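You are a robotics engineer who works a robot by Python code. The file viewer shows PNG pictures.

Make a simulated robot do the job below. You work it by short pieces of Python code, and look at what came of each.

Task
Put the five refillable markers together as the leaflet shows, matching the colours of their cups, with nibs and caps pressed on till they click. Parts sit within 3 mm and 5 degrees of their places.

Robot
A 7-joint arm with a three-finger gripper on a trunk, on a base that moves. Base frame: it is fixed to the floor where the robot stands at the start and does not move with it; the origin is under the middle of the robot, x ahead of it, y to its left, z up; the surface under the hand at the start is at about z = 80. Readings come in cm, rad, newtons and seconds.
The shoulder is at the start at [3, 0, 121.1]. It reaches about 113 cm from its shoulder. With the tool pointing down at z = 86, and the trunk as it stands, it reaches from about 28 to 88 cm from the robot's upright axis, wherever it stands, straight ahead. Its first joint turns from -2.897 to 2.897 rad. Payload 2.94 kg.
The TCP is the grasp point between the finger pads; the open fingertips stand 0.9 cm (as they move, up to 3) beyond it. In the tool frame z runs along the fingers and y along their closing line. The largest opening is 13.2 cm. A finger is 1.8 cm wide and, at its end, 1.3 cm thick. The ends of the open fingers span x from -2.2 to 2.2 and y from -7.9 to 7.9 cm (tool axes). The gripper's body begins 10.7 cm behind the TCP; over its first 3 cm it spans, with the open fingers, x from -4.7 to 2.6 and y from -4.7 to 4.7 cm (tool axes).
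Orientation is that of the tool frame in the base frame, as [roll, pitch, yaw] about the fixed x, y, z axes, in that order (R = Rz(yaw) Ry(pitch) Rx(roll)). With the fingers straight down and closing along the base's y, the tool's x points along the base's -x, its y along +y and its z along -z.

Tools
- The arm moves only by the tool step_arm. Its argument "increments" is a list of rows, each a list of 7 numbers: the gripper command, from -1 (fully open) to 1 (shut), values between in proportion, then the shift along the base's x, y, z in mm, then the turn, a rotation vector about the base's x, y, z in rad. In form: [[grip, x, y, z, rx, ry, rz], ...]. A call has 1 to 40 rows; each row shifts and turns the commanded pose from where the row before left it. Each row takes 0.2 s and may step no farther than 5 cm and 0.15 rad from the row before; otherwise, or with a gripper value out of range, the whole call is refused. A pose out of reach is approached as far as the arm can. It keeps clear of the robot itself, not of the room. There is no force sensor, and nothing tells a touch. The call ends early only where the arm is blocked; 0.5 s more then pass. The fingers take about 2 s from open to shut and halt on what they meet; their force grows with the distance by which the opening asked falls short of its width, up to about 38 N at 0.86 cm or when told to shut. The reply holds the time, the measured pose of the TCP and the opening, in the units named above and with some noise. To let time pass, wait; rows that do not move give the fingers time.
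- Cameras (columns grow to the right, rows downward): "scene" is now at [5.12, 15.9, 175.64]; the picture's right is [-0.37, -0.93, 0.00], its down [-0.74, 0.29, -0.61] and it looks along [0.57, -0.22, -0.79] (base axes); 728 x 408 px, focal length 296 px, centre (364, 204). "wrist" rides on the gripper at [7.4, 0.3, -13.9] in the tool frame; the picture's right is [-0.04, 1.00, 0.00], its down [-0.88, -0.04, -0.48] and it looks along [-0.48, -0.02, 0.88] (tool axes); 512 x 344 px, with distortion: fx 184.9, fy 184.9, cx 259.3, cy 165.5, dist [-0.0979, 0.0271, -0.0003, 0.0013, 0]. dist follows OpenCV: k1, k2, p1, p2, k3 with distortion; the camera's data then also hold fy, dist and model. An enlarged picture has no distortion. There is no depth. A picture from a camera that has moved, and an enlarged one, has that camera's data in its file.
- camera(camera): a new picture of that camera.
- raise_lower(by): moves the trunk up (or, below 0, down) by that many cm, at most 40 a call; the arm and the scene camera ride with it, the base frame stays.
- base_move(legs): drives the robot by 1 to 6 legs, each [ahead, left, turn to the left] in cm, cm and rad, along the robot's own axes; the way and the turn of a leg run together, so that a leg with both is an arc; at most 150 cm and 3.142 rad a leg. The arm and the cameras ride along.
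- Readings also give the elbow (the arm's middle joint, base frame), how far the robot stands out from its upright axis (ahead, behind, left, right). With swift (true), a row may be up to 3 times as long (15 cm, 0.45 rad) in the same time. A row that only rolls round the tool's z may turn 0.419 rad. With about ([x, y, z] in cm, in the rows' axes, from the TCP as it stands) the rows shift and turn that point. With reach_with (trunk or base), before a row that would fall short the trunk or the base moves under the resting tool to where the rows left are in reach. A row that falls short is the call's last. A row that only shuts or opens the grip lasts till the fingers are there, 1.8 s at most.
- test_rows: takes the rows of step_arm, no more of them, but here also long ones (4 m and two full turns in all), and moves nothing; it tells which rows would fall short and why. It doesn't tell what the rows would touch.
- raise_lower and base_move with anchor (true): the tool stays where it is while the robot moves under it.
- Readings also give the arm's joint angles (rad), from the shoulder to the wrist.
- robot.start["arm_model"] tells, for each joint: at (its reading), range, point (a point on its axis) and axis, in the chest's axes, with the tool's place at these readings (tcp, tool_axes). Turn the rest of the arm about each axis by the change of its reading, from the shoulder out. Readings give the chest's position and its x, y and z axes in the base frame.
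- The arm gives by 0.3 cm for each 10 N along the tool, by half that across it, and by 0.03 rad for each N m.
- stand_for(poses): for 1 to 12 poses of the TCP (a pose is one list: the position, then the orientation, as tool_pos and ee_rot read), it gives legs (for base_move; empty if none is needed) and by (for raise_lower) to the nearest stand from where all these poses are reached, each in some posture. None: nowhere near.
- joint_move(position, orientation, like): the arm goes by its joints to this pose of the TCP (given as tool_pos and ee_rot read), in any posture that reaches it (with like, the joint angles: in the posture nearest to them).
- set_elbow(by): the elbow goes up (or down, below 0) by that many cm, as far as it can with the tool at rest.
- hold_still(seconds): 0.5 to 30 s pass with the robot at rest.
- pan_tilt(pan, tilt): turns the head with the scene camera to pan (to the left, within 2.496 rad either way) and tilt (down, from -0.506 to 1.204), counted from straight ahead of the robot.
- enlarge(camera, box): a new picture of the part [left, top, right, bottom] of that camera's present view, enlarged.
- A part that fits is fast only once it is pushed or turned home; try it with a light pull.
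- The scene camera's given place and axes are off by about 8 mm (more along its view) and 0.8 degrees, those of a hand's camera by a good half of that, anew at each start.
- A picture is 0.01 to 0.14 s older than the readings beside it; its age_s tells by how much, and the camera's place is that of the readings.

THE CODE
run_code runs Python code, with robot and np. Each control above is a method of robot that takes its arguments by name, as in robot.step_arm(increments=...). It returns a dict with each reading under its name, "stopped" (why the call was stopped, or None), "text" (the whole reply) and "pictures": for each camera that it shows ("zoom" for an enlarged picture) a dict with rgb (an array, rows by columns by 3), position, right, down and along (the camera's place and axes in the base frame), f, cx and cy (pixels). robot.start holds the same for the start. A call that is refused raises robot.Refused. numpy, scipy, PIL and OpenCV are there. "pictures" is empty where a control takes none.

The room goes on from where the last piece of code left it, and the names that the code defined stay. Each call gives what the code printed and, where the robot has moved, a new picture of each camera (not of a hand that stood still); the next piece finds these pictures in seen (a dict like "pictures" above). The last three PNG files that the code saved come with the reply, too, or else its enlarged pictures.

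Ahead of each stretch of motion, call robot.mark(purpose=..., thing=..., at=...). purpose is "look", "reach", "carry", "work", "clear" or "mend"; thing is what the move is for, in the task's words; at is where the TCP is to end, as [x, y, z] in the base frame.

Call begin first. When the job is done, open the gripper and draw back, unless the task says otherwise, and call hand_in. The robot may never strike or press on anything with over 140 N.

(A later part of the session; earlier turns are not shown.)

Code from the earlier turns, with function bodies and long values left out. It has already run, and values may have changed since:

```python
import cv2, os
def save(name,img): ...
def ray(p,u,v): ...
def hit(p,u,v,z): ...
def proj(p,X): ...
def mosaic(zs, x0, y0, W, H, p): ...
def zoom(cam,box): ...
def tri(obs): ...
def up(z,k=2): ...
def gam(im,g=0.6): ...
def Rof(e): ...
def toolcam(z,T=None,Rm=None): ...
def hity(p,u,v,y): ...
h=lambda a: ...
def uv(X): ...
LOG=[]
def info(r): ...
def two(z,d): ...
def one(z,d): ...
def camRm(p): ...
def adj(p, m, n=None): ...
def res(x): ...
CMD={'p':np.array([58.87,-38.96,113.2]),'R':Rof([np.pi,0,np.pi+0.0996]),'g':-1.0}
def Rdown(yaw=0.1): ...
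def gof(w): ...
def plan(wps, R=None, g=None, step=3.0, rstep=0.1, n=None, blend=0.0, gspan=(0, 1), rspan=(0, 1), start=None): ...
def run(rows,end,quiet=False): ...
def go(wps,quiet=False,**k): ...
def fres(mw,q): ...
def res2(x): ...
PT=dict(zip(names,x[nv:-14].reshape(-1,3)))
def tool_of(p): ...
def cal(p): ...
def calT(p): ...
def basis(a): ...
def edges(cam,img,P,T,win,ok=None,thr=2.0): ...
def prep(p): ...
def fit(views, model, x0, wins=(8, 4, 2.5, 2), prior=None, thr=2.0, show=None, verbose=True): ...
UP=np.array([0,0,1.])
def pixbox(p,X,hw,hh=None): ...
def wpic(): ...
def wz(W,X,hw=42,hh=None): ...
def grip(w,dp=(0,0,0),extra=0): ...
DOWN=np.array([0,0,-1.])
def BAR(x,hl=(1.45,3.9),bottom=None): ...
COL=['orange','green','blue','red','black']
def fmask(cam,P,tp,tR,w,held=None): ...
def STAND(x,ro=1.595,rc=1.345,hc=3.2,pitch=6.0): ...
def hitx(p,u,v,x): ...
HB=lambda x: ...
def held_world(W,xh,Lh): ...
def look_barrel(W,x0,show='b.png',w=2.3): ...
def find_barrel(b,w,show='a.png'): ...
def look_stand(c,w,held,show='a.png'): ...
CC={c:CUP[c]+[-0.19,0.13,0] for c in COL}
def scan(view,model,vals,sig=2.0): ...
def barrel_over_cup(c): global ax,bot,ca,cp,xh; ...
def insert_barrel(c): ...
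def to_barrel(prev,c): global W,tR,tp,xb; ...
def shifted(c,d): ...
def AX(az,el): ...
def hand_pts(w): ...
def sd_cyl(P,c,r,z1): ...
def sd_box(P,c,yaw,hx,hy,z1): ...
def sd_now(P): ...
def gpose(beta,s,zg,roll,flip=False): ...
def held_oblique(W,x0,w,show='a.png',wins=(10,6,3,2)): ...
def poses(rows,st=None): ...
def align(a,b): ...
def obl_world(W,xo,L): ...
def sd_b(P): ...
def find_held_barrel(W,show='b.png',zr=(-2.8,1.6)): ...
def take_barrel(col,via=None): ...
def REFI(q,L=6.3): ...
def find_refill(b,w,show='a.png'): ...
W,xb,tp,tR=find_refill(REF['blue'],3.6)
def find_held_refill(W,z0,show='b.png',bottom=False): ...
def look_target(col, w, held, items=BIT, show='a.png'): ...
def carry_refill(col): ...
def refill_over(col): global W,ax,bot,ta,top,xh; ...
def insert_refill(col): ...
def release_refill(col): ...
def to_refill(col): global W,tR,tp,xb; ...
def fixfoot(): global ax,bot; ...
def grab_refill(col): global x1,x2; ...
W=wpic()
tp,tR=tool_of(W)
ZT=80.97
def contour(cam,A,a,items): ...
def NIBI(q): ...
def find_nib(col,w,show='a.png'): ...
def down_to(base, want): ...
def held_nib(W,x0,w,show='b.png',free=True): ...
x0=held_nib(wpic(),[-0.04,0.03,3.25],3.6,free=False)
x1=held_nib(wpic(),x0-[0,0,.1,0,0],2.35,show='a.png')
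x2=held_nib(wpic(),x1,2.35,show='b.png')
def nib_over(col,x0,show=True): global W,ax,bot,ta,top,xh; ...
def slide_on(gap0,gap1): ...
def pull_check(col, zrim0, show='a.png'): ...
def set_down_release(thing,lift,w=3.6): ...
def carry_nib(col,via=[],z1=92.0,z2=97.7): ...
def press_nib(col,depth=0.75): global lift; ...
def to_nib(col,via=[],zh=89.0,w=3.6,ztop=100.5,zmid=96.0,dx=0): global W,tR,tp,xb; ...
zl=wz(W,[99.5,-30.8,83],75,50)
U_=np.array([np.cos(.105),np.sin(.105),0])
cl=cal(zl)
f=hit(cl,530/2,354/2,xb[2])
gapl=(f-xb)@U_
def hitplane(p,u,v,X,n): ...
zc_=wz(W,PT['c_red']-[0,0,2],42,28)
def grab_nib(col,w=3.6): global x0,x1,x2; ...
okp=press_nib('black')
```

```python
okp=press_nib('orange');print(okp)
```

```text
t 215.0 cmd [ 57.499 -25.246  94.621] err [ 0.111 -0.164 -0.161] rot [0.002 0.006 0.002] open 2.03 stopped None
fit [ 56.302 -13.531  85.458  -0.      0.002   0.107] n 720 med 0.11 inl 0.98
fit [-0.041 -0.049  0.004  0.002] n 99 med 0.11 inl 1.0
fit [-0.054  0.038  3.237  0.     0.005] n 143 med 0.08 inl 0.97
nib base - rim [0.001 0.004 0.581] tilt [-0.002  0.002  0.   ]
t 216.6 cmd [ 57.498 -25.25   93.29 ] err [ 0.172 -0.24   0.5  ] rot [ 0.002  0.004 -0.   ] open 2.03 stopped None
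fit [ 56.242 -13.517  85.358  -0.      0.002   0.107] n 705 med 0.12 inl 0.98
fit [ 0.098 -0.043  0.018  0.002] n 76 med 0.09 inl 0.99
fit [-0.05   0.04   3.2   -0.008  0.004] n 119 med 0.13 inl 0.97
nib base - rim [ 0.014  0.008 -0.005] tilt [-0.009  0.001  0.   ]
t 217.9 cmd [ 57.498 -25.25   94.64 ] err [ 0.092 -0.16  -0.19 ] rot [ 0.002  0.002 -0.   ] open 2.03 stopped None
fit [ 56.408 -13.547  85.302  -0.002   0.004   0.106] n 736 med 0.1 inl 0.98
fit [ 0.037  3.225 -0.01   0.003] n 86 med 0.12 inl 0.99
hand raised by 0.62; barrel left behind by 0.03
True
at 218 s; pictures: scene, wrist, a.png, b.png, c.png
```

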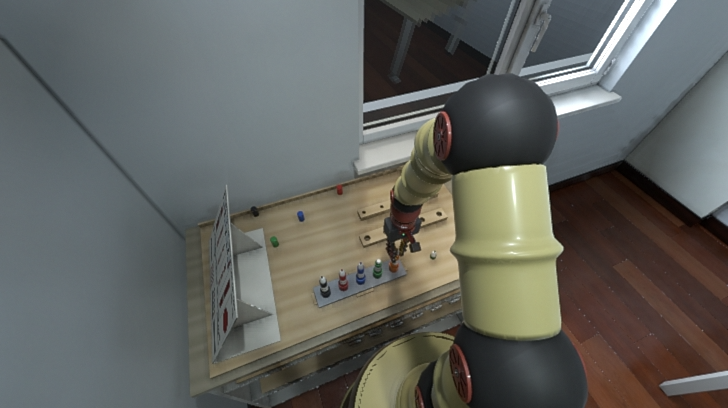

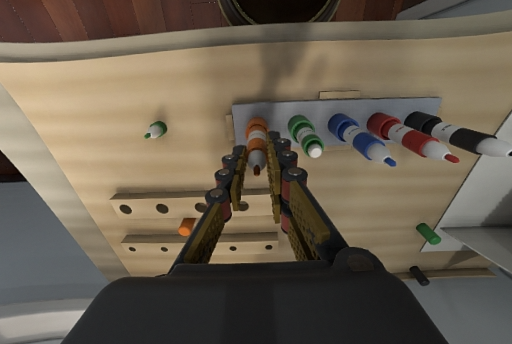

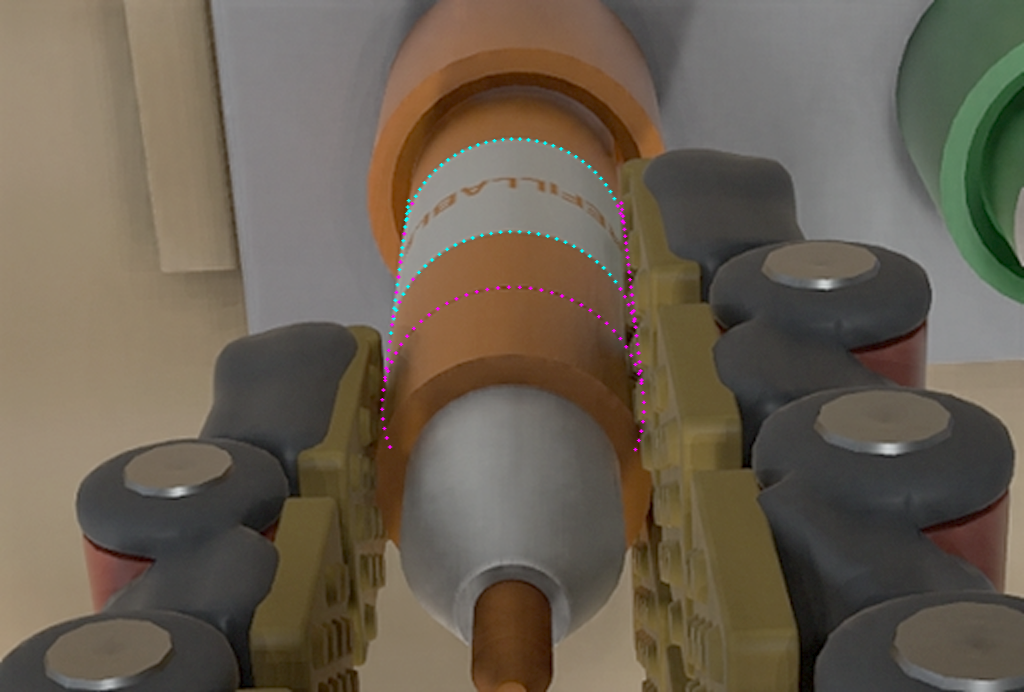

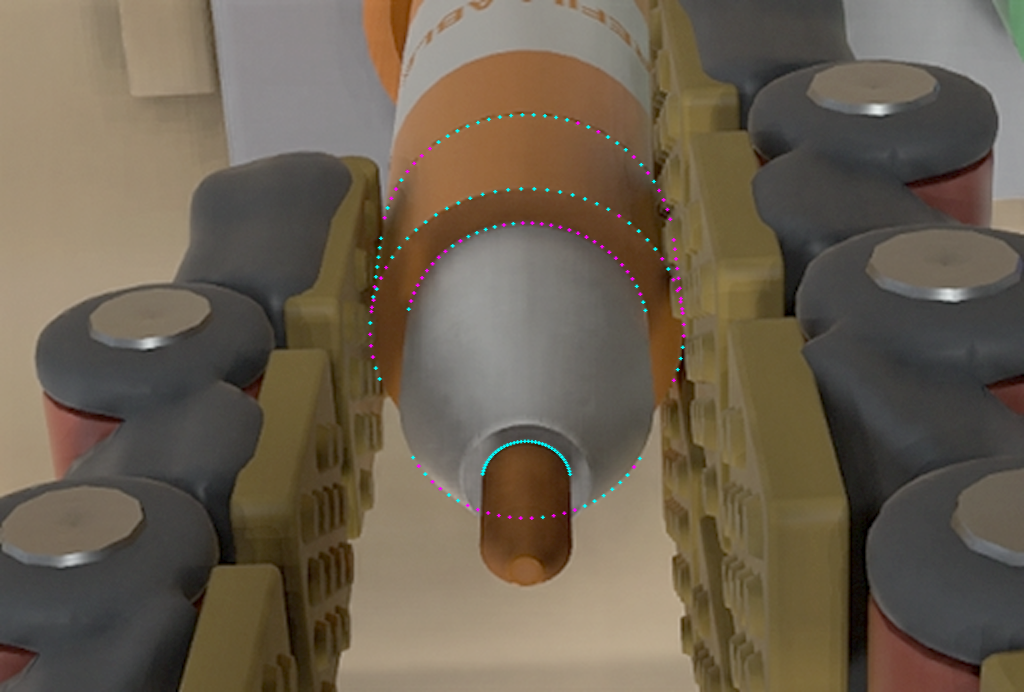

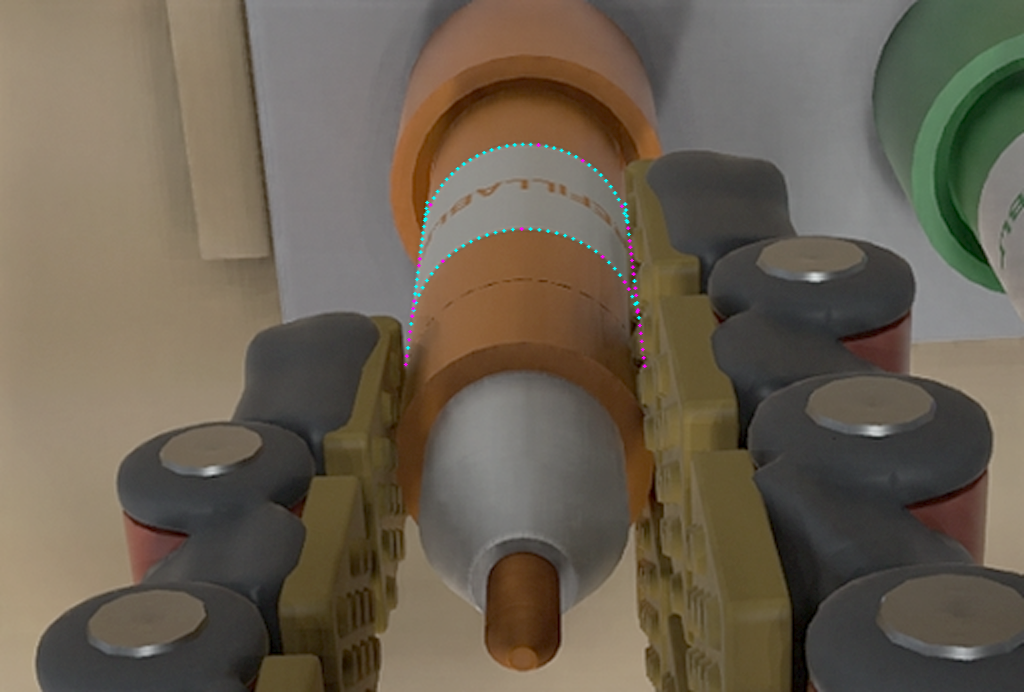

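```python
set_down_release('orange nib',0.65)
to_nib('green',via=[[58.0,-31.5,100.5]],ztop=101,zmid=95)
assert np.linalg.norm((xb-tp)[:2])<0.5
grab_nib('green');carry_nib('green',via=[[63.0,-29.5,96.5]],z1=91)
```

```text
t 218.5 cmd [ 57.498 -25.25   93.99 ] err [ 0.092 -0.13  -0.19 ] rot [ 0.002  0.003 -0.   ] open 2.03 stopped None
t 219.4 cmd [ 57.498 -25.25   93.99 ] err [ 0.072 -0.18  -0.24 ] rot [0.    0.004 0.001] open 3.56 stopped None
t 222.7 cmd [ 58.51 -40.45  89.  ] err [ 0.14 -0.22 -0.22] rot [0.001 0.002 0.001] open 3.56 stopped None
fit [ 58.596 -40.565  81.033] n 137 med 0.13 inl 0.99
in tool [-0.045  0.046  7.834]
t 223.8 cmd [ 58.442 -40.436  84.416] err [ 0.158 -0.184 -0.276] rot [0.001 0.004 0.001] open 3.56 stopped None
fit [-0.086 -0.034  3.248  0.     0.002] n 161 med 0.1 inl 0.99
t 225.3 cmd [ 58.442 -40.501  84.416] err [ 0.048 -0.209 -0.286] rot [0.003 0.005 0.001] open 2.12 stopped None
fit [-0.155  0.03   3.269  0.     0.003] n 151 med 0.08 inl 0.99
t 226.1 cmd [ 58.442 -40.501  84.916] err [ 0.038 -0.239 -0.326] rot [0.003 0.005 0.001] open 2.12 stopped None
fit [-0.154  0.03   3.268  0.001  0.003] n 145 med 0.08 inl 0.96
t 229.8 cmd [ 56.851 -19.336  96.1  ] err [ 0.049 -0.194 -0.26 ] rot [0.    0.002 0.002] open 2.12 stopped None
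fit [ 56.279 -13.449  85.436   0.      0.004   0.105] n 943 med 0.1 inl 0.98
fit [0.012 0.018 0.001 0.002] n 109 med 0.1 inl 0.99
fit [-0.147  0.035  3.238  0.003  0.002] n 138 med 0.1 inl 0.96
nib base - rim [ 0.046 -0.045  1.985] tilt [-0.007 -0.001  0.   ]
at 230 s; pictures: scene, wrist, c.png, a.png, b.png
```

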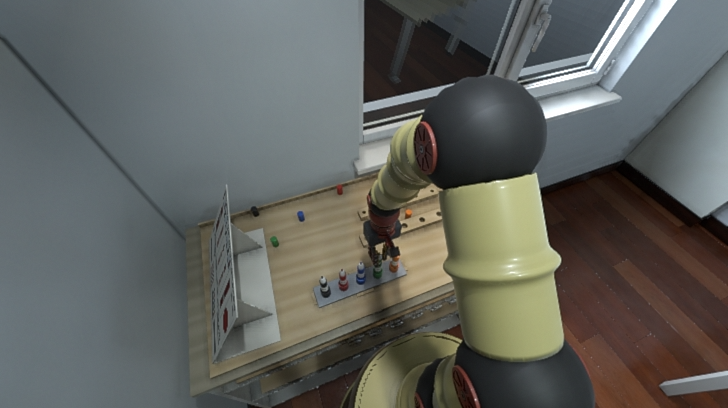

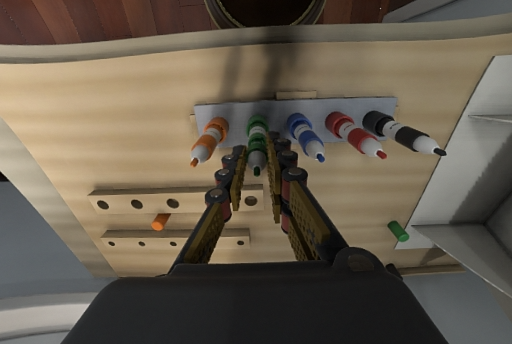

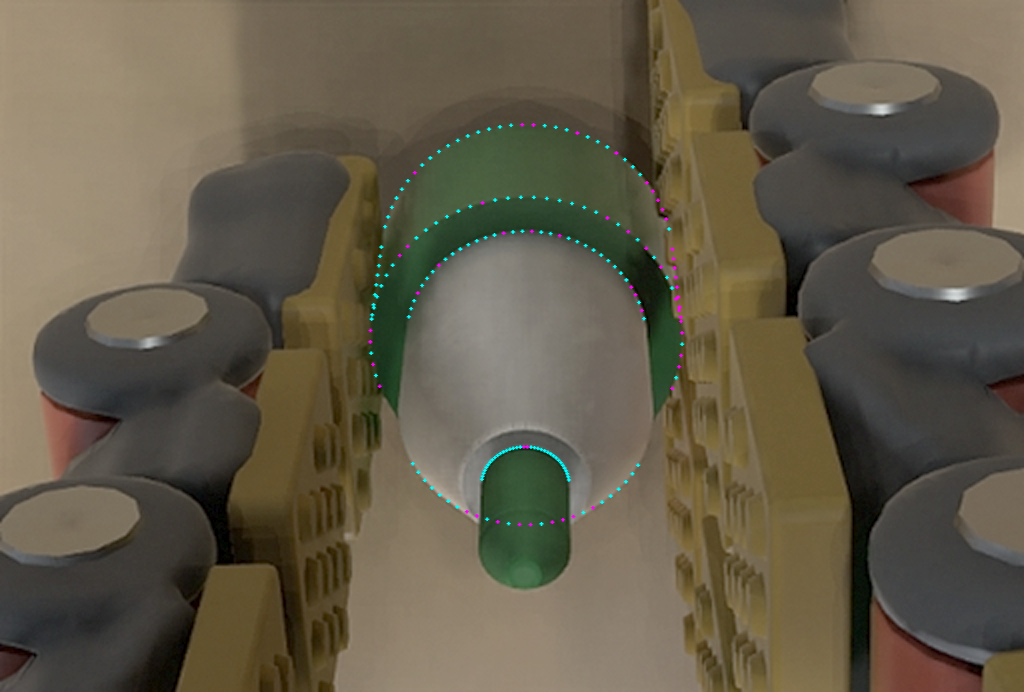

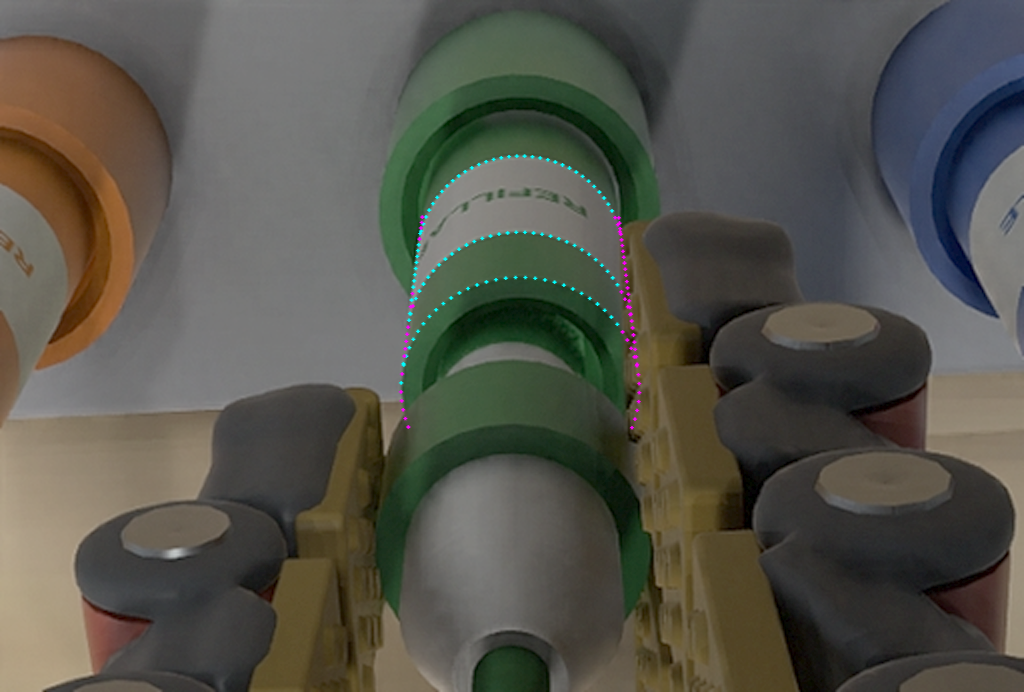

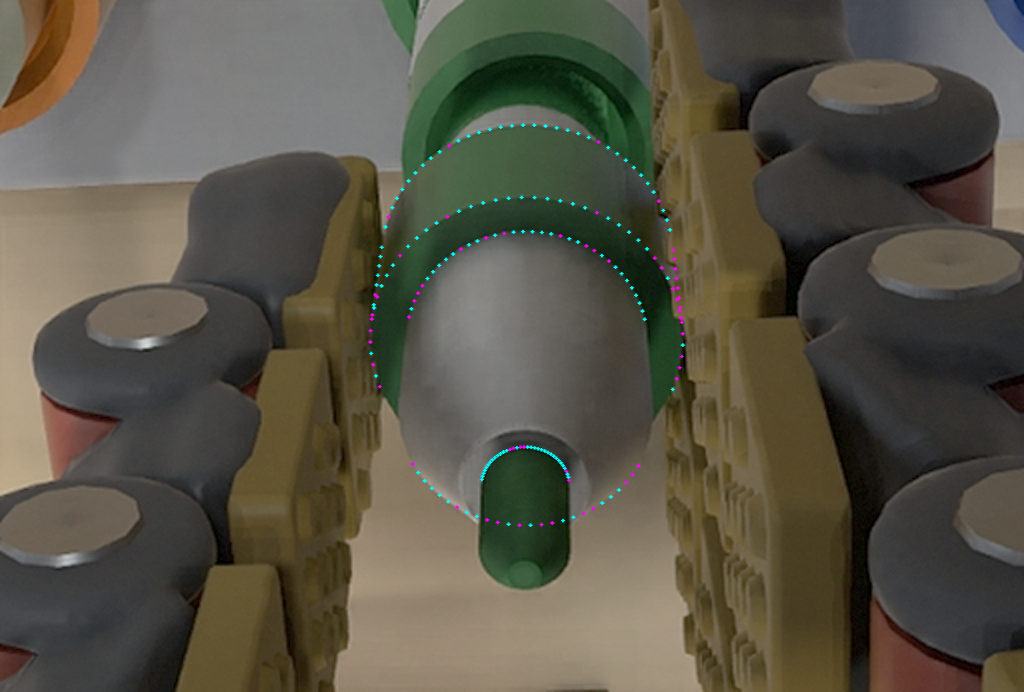

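```python
okp=press_nib('green');print(okp)
def CAPI(q):
    r,Hc,rt,hc=q
    return [('c',0,r,'front'),('s',.1,Hc-hc-.1,r,r),('c',Hc-hc,r,'back'),('c',Hc,rt,'all')]
cc=cal(zc_);q0=np.array([1.17,3.95,1.0,0.2])
xcap=fit([(cc,None)],lambda x:[([x[0],x[1],ZT],UP,CAPI(x[2:]))],np.r_[96.2,-15.28,q0],wins=(12,6,3,2),show='a.png',thr=0.8,prior=lambda x:(x[2:]-q0)/0.2)
save('b.png',gam(up(zc_),.7))
```

```text
t 231.1 cmd [ 56.805 -19.29   94.565] err [ 0.035 -0.16  -0.195] rot [0.    0.002 0.002] open 2.12 stopped None
fit [ 56.444 -13.465  85.35    0.001   0.004   0.106] n 857 med 0.11 inl 0.98
fit [0.013 0.021 0.001 0.002] n 75 med 0.09 inl 1.0
fit [-0.158  0.032  3.274  0.     0.003] n 132 med 0.1 inl 0.99
nib base - rim [-0.047 -0.055  0.463] tilt [-0.003  0.001  0.   ]
t 232.5 cmd [ 56.852 -19.235  93.352] err [ 0.218 -0.295  0.478] rot [-0.    -0.002  0.003] open 2.12 stopped None
fit [ 56.376 -13.402  85.41   -0.      0.003   0.108] n 894 med 0.11 inl 0.98
fit [0.172 0.037 0.019 0.004] n 79 med 0.08 inl 0.96
fit [-0.167  0.029  3.366 -0.033  0.   ] n 122 med 0.29 inl 0.96
nib base - rim [ 0.032  0.004 -0.135] tilt [ 0.007 -0.    -0.   ]
t 233.7 cmd [ 56.852 -19.235  94.702] err [ 0.038 -0.175 -0.212] rot [-0.001 -0.     0.003] open 2.12 stopped None
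fit [ 56.334 -13.457  85.432   0.002   0.004   0.106] n 891 med 0.11 inl 0.99
fit [ 0.029  3.313 -0.021  0.004] n 97 med 0.11 inl 0.96
hand raised by 0.45; barrel left behind by -0.05
True
fit [ 96.174 -15.188   1.17    4.026   1.153   0.03 ] n 154 med 0.18 inl 0.97
at 234 s; pictures: scene, wrist, c.png, a.png, b.png
```

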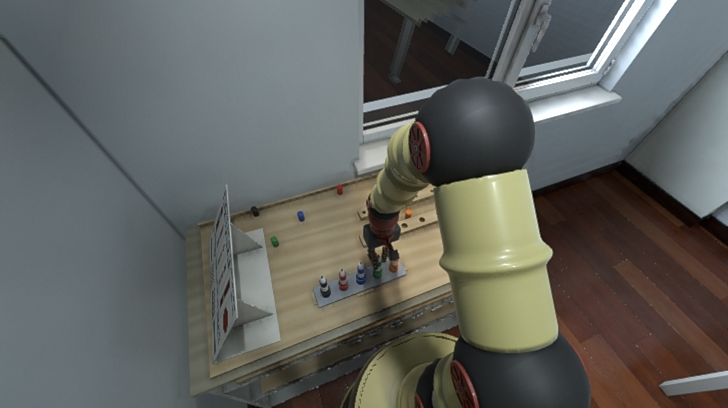

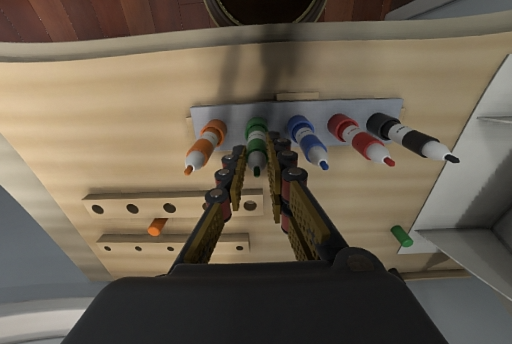

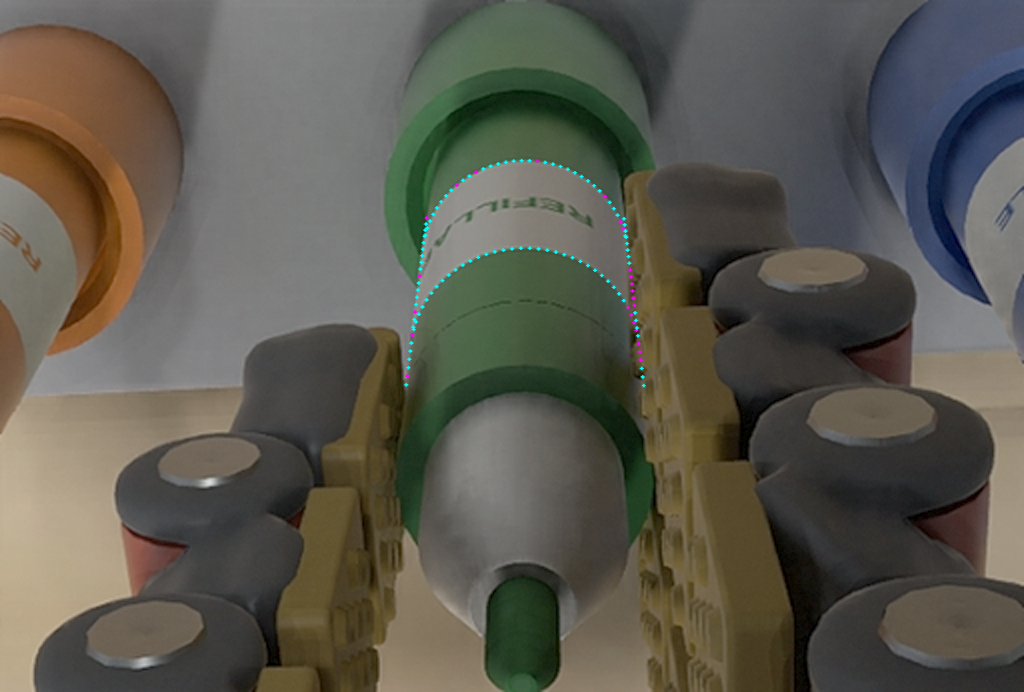

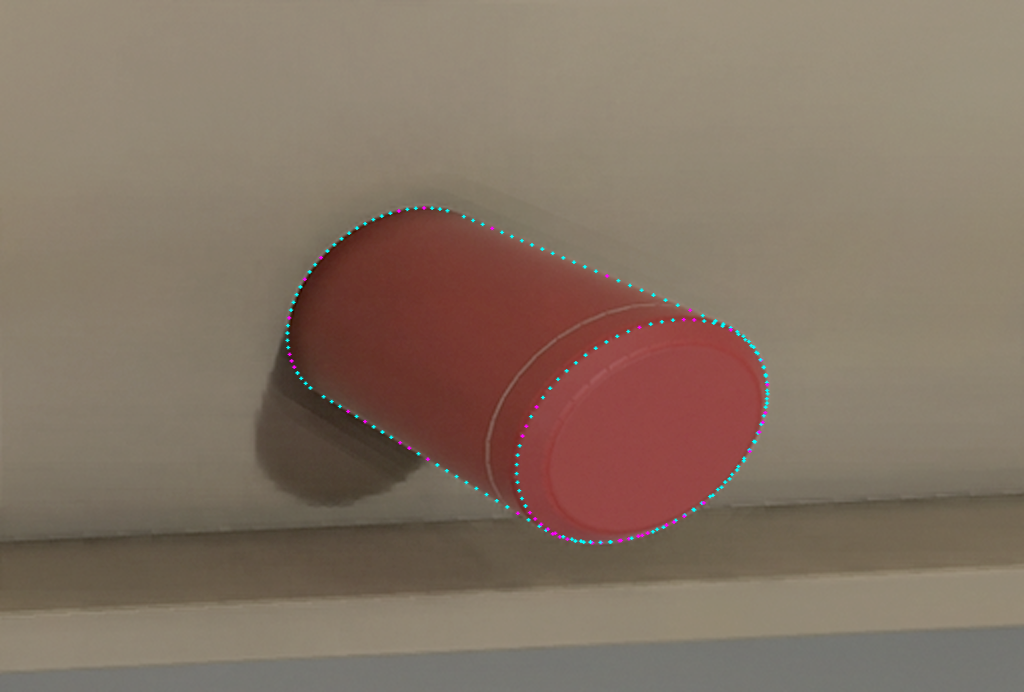

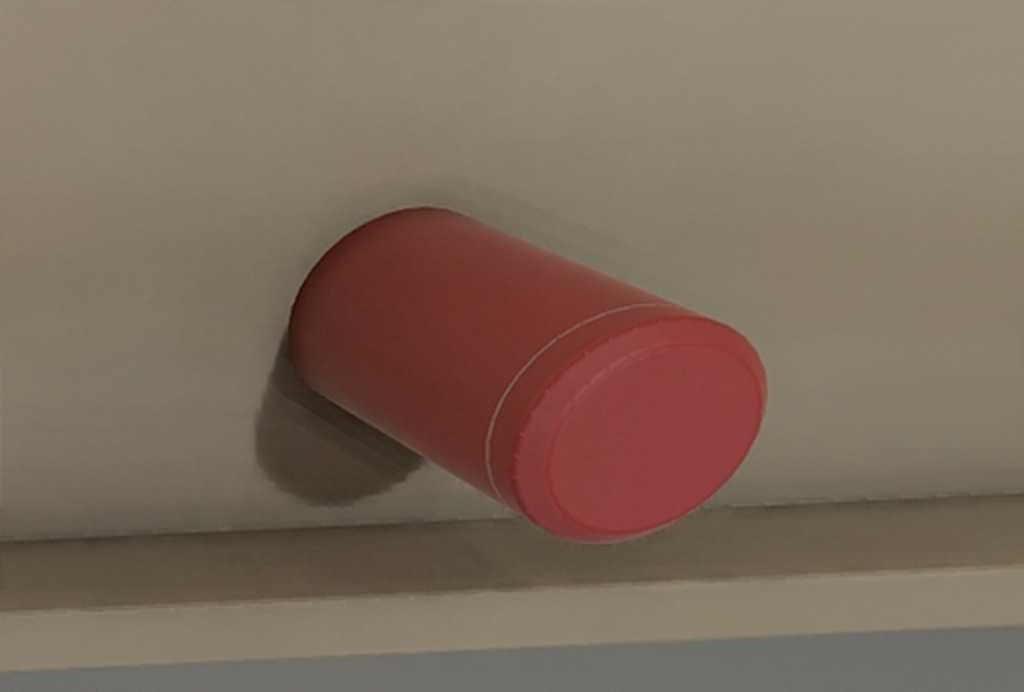

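```python
xcap=fit([(cc,None)],lambda x:[([x[0],x[1],ZT],UP,[('c',0,x[2],'front'),('s',.1,3.8,x[2],x[2]),('c',x[3],x[2],'all'),('c',x[4],x[5],'all')])],[96.17,-15.19,1.17,4.0,4.19,0.97],wins=(2,1.5),thr=0.5)
print('red cap to lip',(hit(cc,350,254,ZT)-np.r_[xcap[:2],ZT])@U_)
CIT=[('c',0,1.17,'front'),('s',.1,3.85,1.17,1.17,14),('c',4.0,1.17,'all'),('c',4.18,0.98,'all')]
CAP={c:PT['c_'+c]+[0.05,0,0] for c in COL};CAP['red'][:2]=xcap[:2]
def find_cap(col,w,show='a.png',W=None,hw=36):
    b=np.r_[CAP[col][:2],ZT];W=W or wpic();tp,tR=tool_of(W);z=wz(W,b+[0,0,2.2],hw,hw*0.7);v=[(cal(z),(tp,tR,w))]
    x0=fit(v,lambda x:[([x[0],x[1],b[2]],UP,CIT[:3])],b[:2],wins=(26,16,8,4),verbose=False,thr=1)
    x=fit(v,lambda x:[(x[:3],UP,CIT)],[x0[0],x0[1],b[2]],show=show,thr=0.7,wins=(3,2,1.5),prior=lambda x:[(x[2]-b[2])/0.03])
    print(col,'cap',x,'in tool',tR.T@(x[:3]-tp));return W,x,tp,tR
def to_cap(col,via=[],zh=89.0,w=3.7,ztop=100.8,zmid=95.0,dx=0,R=None):
    global W,xb,tp,tR
    b=CAP[col]+[-.17+dx,.15,0];p=CMD['p'].copy()
    robot.mark(purpose='reach',thing=col+' cap',at=[b[0],b[1],84.3])
    go([[p[0],p[1],ztop]]+via+[[b[0],b[1],zmid],[b[0],b[1],zh]],blend=2.2,step=3.5,g=gof(w),gspan=(0,.4),R=R,rspan=(.25,.85))
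    W,xb,tp,tR=find_cap(col,w)
set_down_release('green nib',0.55)
to_cap('blue',ztop=101.2)
for c_,nm in (('green','b.png'),('black','c.png')):
    _,x_,_,_=find_cap(c_,3.7,show=nm,W=W,hw=45)
```

```text
fit [ 96.174 -15.184   1.173   3.987   4.193   0.985] n 134 med 0.17 inl 0.97
red cap to lip 2.712179097824286
t 234.4 cmd [ 56.852 -19.235  94.152] err [ 0.098 -0.245 -0.122] rot [-0.001 -0.     0.003] open 2.12 stopped None
t 235.2 cmd [ 56.852 -19.235  94.152] err [ 0.068 -0.255 -0.162] rot [ 0.     0.002 -0.   ] open 3.62 stopped None
t 239.4 cmd [86.834  2.059 89.   ] err [ 0.076 -0.359 -0.22 ] rot [-0.001 -0.    -0.   ] open 3.62 stopped None
fit [87.003  2.06  81.028] n 113 med 0.22 inl 0.95
blue cap [87.003  2.06  81.028] in tool [-0.116  0.211  7.896]
fit [78.218 12.678 81.16 ] n 111 med 0.25 inl 0.95
green cap [78.218 12.678 81.16 ] in tool [ 7.5   11.697  7.752]
fit [93.838 18.863 81.112] n 143 med 0.2 inl 0.92
black cap [93.838 18.863 81.112] in tool [-8.686 16.199  7.792]
at 239 s; pictures: scene, wrist, a.png, b.png, c.png
```

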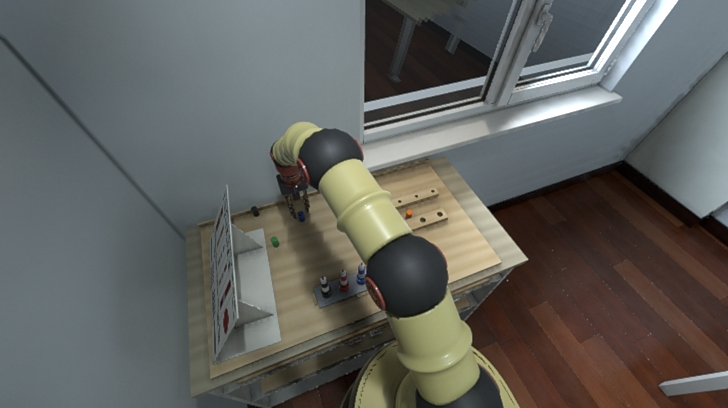

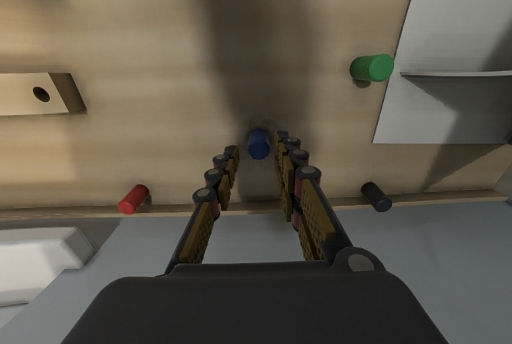

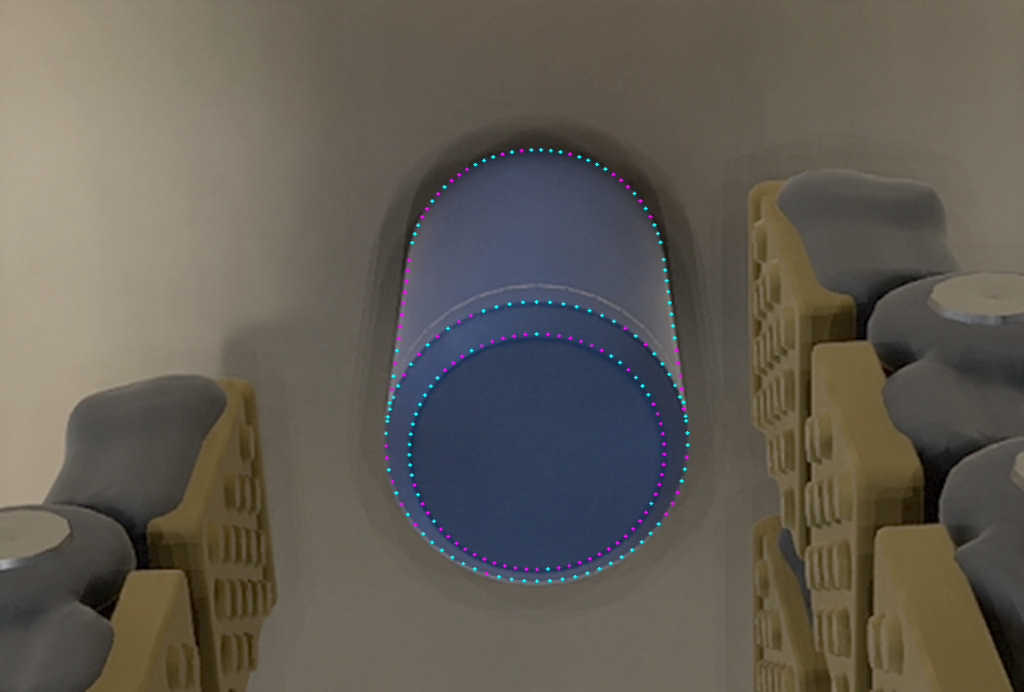

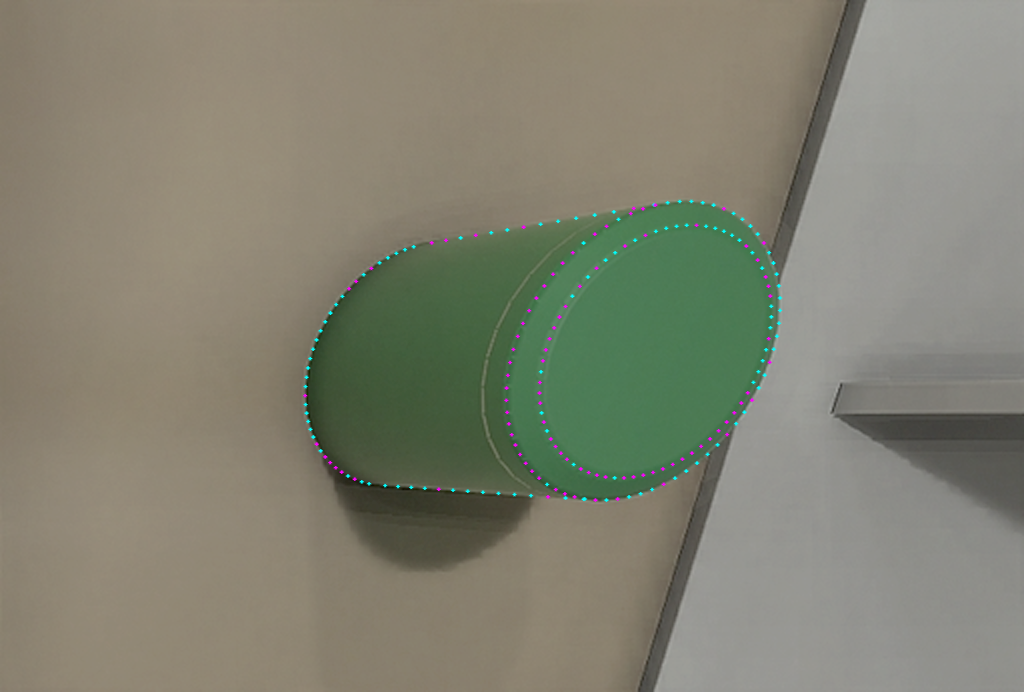

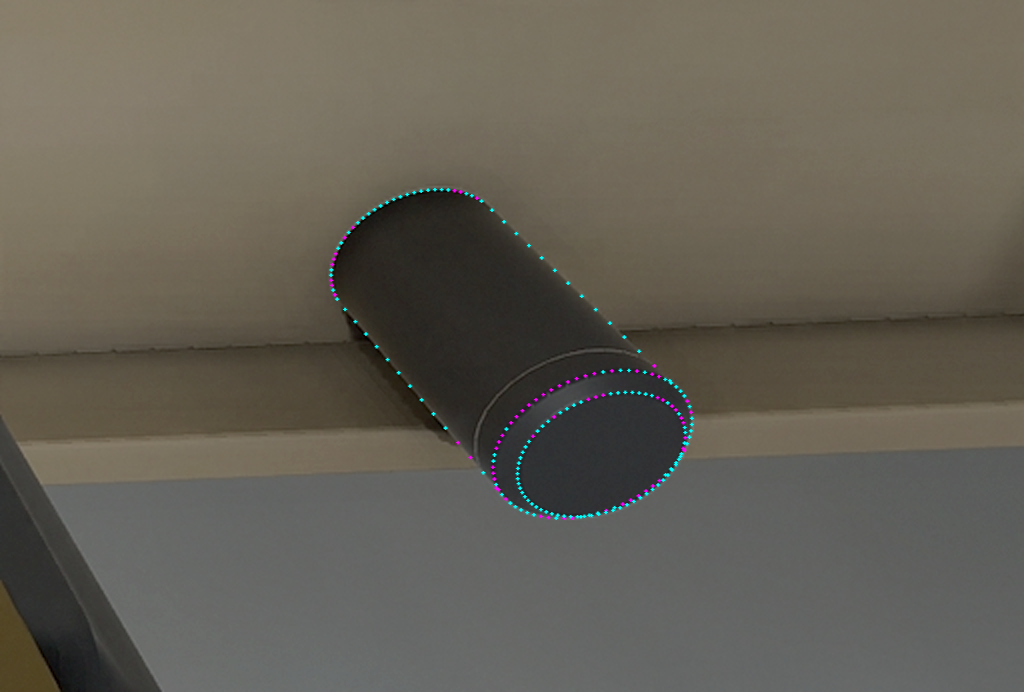

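```python
zb_=wz(W,np.r_[CAP['black'][:2],ZT]+[0,0,2.2],45,31.5);cb=cal(zb_);W_blue=W
f=hit(cb,340/2,343/2,81.11);print('black cap to lip',(f-np.array([93.838,18.863,81.11]))@U_,'lip top',hitplane(cb,340/2,426/2,f,U_))
CAP['black'][:2]=[93.87,18.9];CAP['green'][:2]=[78.2,12.72]
s_=zoom('scene',[205,115,326,250]);save('s.png',gam(up(s_),.7));S_blue=s_;L_blue=LOG[-1]
CIT=[('c',0,1.175,'front'),('s',.1,3.85,1.175,1.175,14),('c',4.0,1.175,'all'),('c',4.2,0.97,'all')]
def held_cap(W,x0,w,show='b.png',free=True):
    tp,tR=tool_of(W);z=wz(W,tp+tR@[x0[0],0,x0[2]-2.4],38,28);v=[(calT(z),(np.zeros(3),np.eye(3),w))]
    z1=scan(v[0],lambda t:[([x0[0],x0[1],t],DOWN,CIT)],np.arange(x0[2]-1.2,x0[2]+1.2,0.03))
    return fit(v,lambda x:[(x[:3],[x[3],x[4],-1],CIT)],[x0[0],x0[1],z1,0,0],show=show,thr=0.6,wins=(9,5,3,2,1.5),prior=lambda x:x[3:]/(0.02 if free else 0.002))
def grab_cap(col,zb=3.3,w=3.7):
    global x0,x1,x2
    down_to(xb,[-0.09,0.03,zb])
    x0=held_cap(wpic(),[-0.09,0.03,zb],w,free=False,show='a.png')
    e=np.array([-0.09,0.03,zb])-x0[:3];assert np.linalg.norm(e)<0.45
    dp=-CMD['R']@e;dp[abs(dp)<0.07]=0;dp[2]=0
    r=grip(1.5,dp=dp)
    x1=held_cap(wpic(),np.r_[-0.09,0.04,x0[2],0,0],2.5,show='b.png')
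    assert 2.1<r['opening']<2.4 and abs(x1[2]-zb)<0.3
    c=CC[col]+[0.02,0,0]
    robot.mark(purpose='carry',thing=col+' cap',at=[c[0],c[1],92.13+zb])
    go([CMD['p']+[0,0,0.5]],n=2)
    x2=held_cap(wpic(),x1,2.5,show='c.png')
    assert np.linalg.norm(x2[:3]-x1[:3])<0.12
grab_cap('blue')
os.replace('s.png','d.png');save('d.png',gam(up(s_),.7))
```

```text
black cap to lip 1.4526161074232877 lip top [95.456 17.367 82.903]
t 240.7 cmd [86.841  2.237 84.404] err [ 0.159 -0.107 -0.294] rot [-0.001  0.002 -0.   ] open 3.62 stopped None
fit [ 0.002 -0.099  2.727  0.051  0.035] n 81 med 0.32 inl 0.83
Traceback (most recent call last):
  File "code81", line 24, in <module>
    grab_cap('blue')
    ~~~~~~~~^^^^^^^^
  File "code81", line 14, in grab_cap
    e=np.array([-0.09,0.03,zb])-x0[:3];assert np.linalg.norm(e)<0.45
                                              ^^^^^^^^^^^^^^^^^^^^^^
AssertionError
at 241 s; pictures: scene, wrist, s.png, a.png
```

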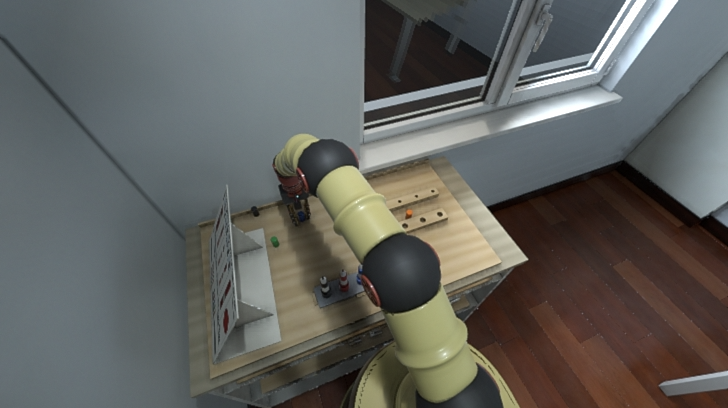

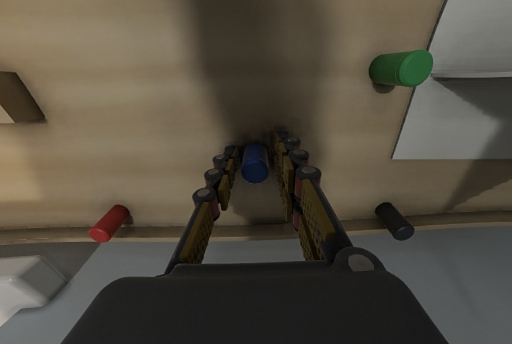

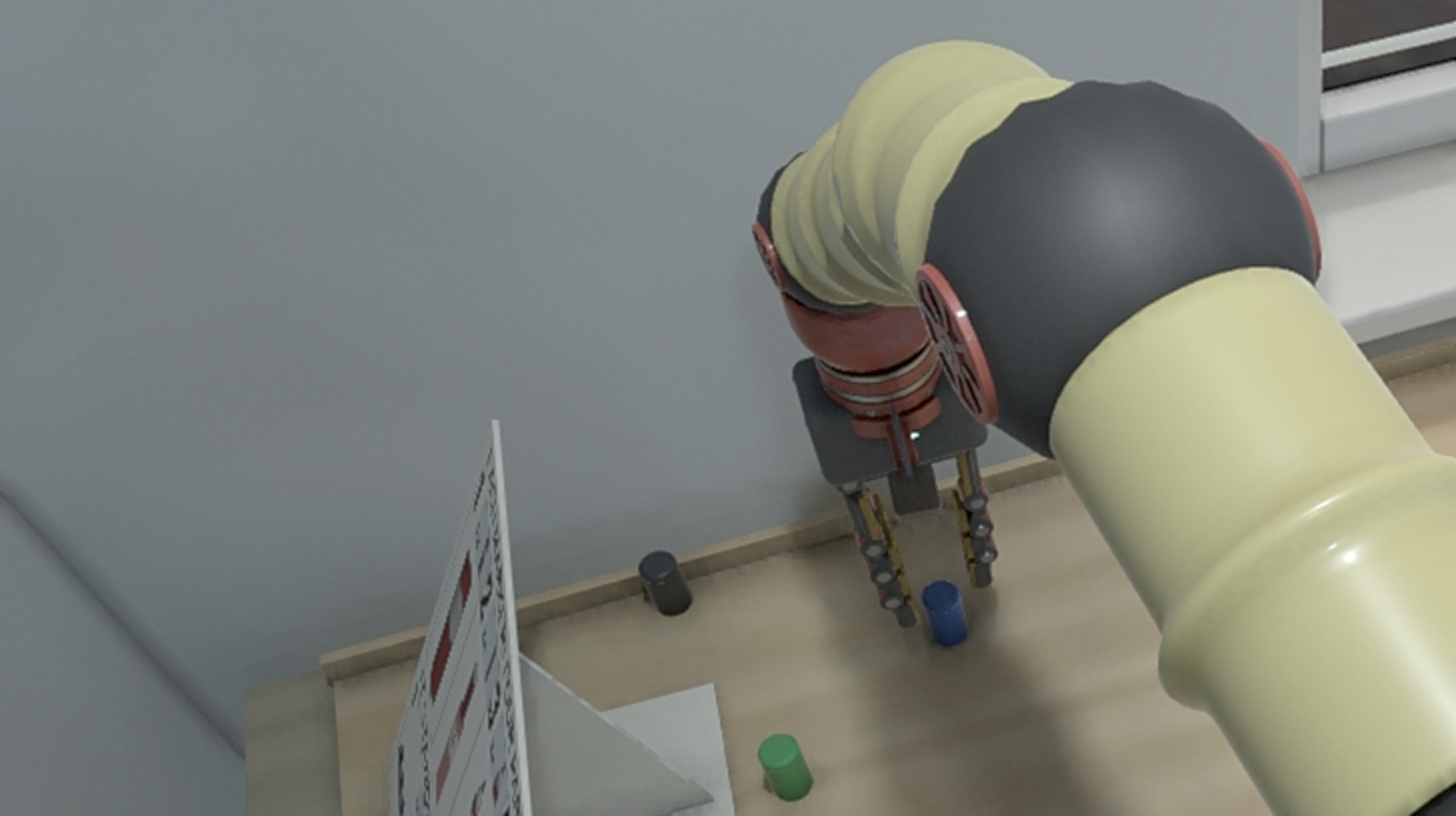

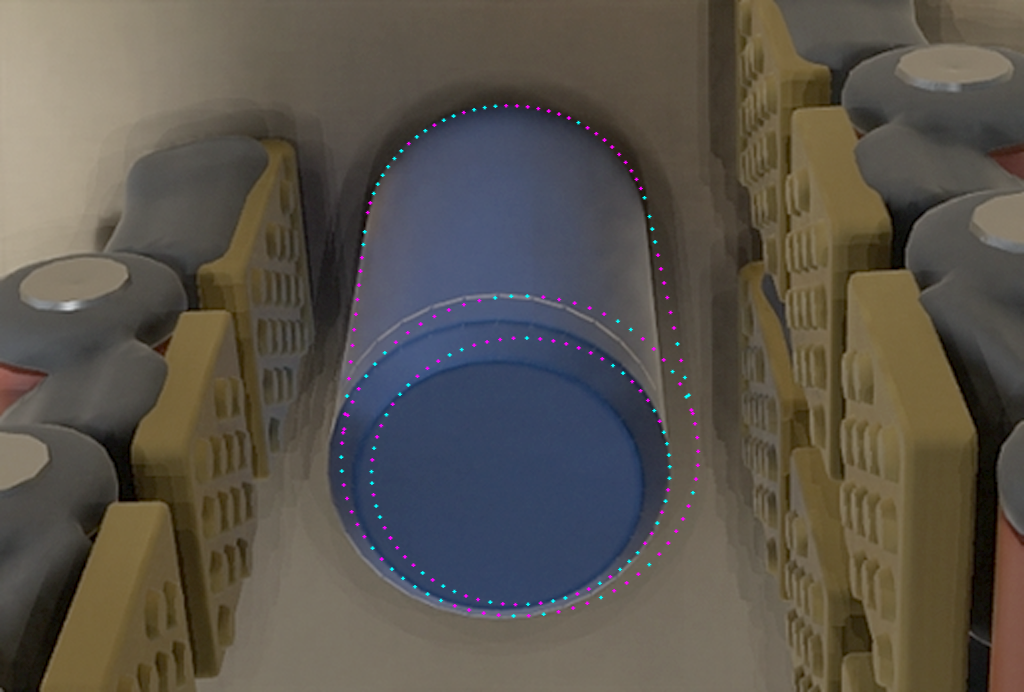

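```python
def scanN(view,model,grid,sig=1.5):
    vals=np.array(np.meshgrid(*grid)).reshape(len(grid),-1).T
    return scan(view,model,vals,sig)
def held_cap(W,x0,w,show='b.png',free=True):
    tp,tR=tool_of(W);z=wz(W,tp+tR@[x0[0],0,x0[2]-2.4],38,28);v=[(calT(z),(np.zeros(3),np.eye(3),w))]
    y1,z1=scanN(v[0],lambda t:[([x0[0],t[0],t[1]],DOWN,CIT)],[x0[1]+np.arange(-.3,.31,.04),x0[2]+np.arange(-1,1,.06)])
    xa,y1,z1=scanN(v[0],lambda t:[(t,DOWN,CIT)],[x0[0]+np.arange(-.2,.21,.04),y1+np.arange(-.03,.04,.03),z1+np.arange(-.4,.41,.05)])
    return fit(v,lambda x:[(x[:3],[x[3],x[4],-1],CIT)],[xa,y1,z1,0,0],show=show,thr=0.6,wins=(4,3,2,1.5),prior=lambda x:x[3:]/(0.02 if free else 0.002))
def close_cap(col,zb=3.3,w=3.7):
    global x0,x1,x2
    x0=held_cap(wpic(),[-0.09,0.03,zb],w,free=False,show='a.png')
    e=np.array([-0.09,0.03,zb])-x0[:3];assert np.linalg.norm(e)<0.45
    dp=-CMD['R']@e;dp[abs(dp)<0.07]=0;dp[2]=0
    r=grip(1.5,dp=dp*0.7)
    x1=held_cap(wpic(),np.r_[-0.09,0.04,x0[2],0,0],2.5,show='b.png')
    assert 2.1<r['opening']<2.4 and abs(x1[2]-zb)<0.3
    c=CC[col]+[0.02,0,0]
    robot.mark(purpose='carry',thing=col+' cap',at=[c[0],c[1],92.13+zb])
    go([CMD['p']+[0,0,0.5]],n=2)
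    x2=held_cap(wpic(),x1,2.5,show='c.png')
    assert np.linalg.norm(x2[:3]-x1[:3])<0.12
def grab_cap(col,zb=3.3,w=3.7):
    down_to(xb,[-0.09,0.03,zb]);close_cap(col,zb,w)
close_cap('blue')
```

```text
fit [-0.156 -0.129  3.174  0.005  0.   ] n 142 med 0.12 inl 0.96
t 241.7 cmd [86.899  2.131 84.404] err [ 0.041 -0.031 -0.234] rot [-0.001  0.003 -0.   ] open 2.26 stopped None
fit [-0.106  0.031  3.155  0.004  0.002] n 134 med 0.16 inl 0.96
t 242.4 cmd [86.899  2.131 84.904] err [ 0.011 -0.101 -0.284] rot [-0.004  0.003  0.003] open 2.26 stopped None
fit [-0.098  0.032  3.15   0.003  0.001] n 141 med 0.12 inl 0.96
at 242 s; pictures: scene, wrist, a.png, b.png, c.png
```

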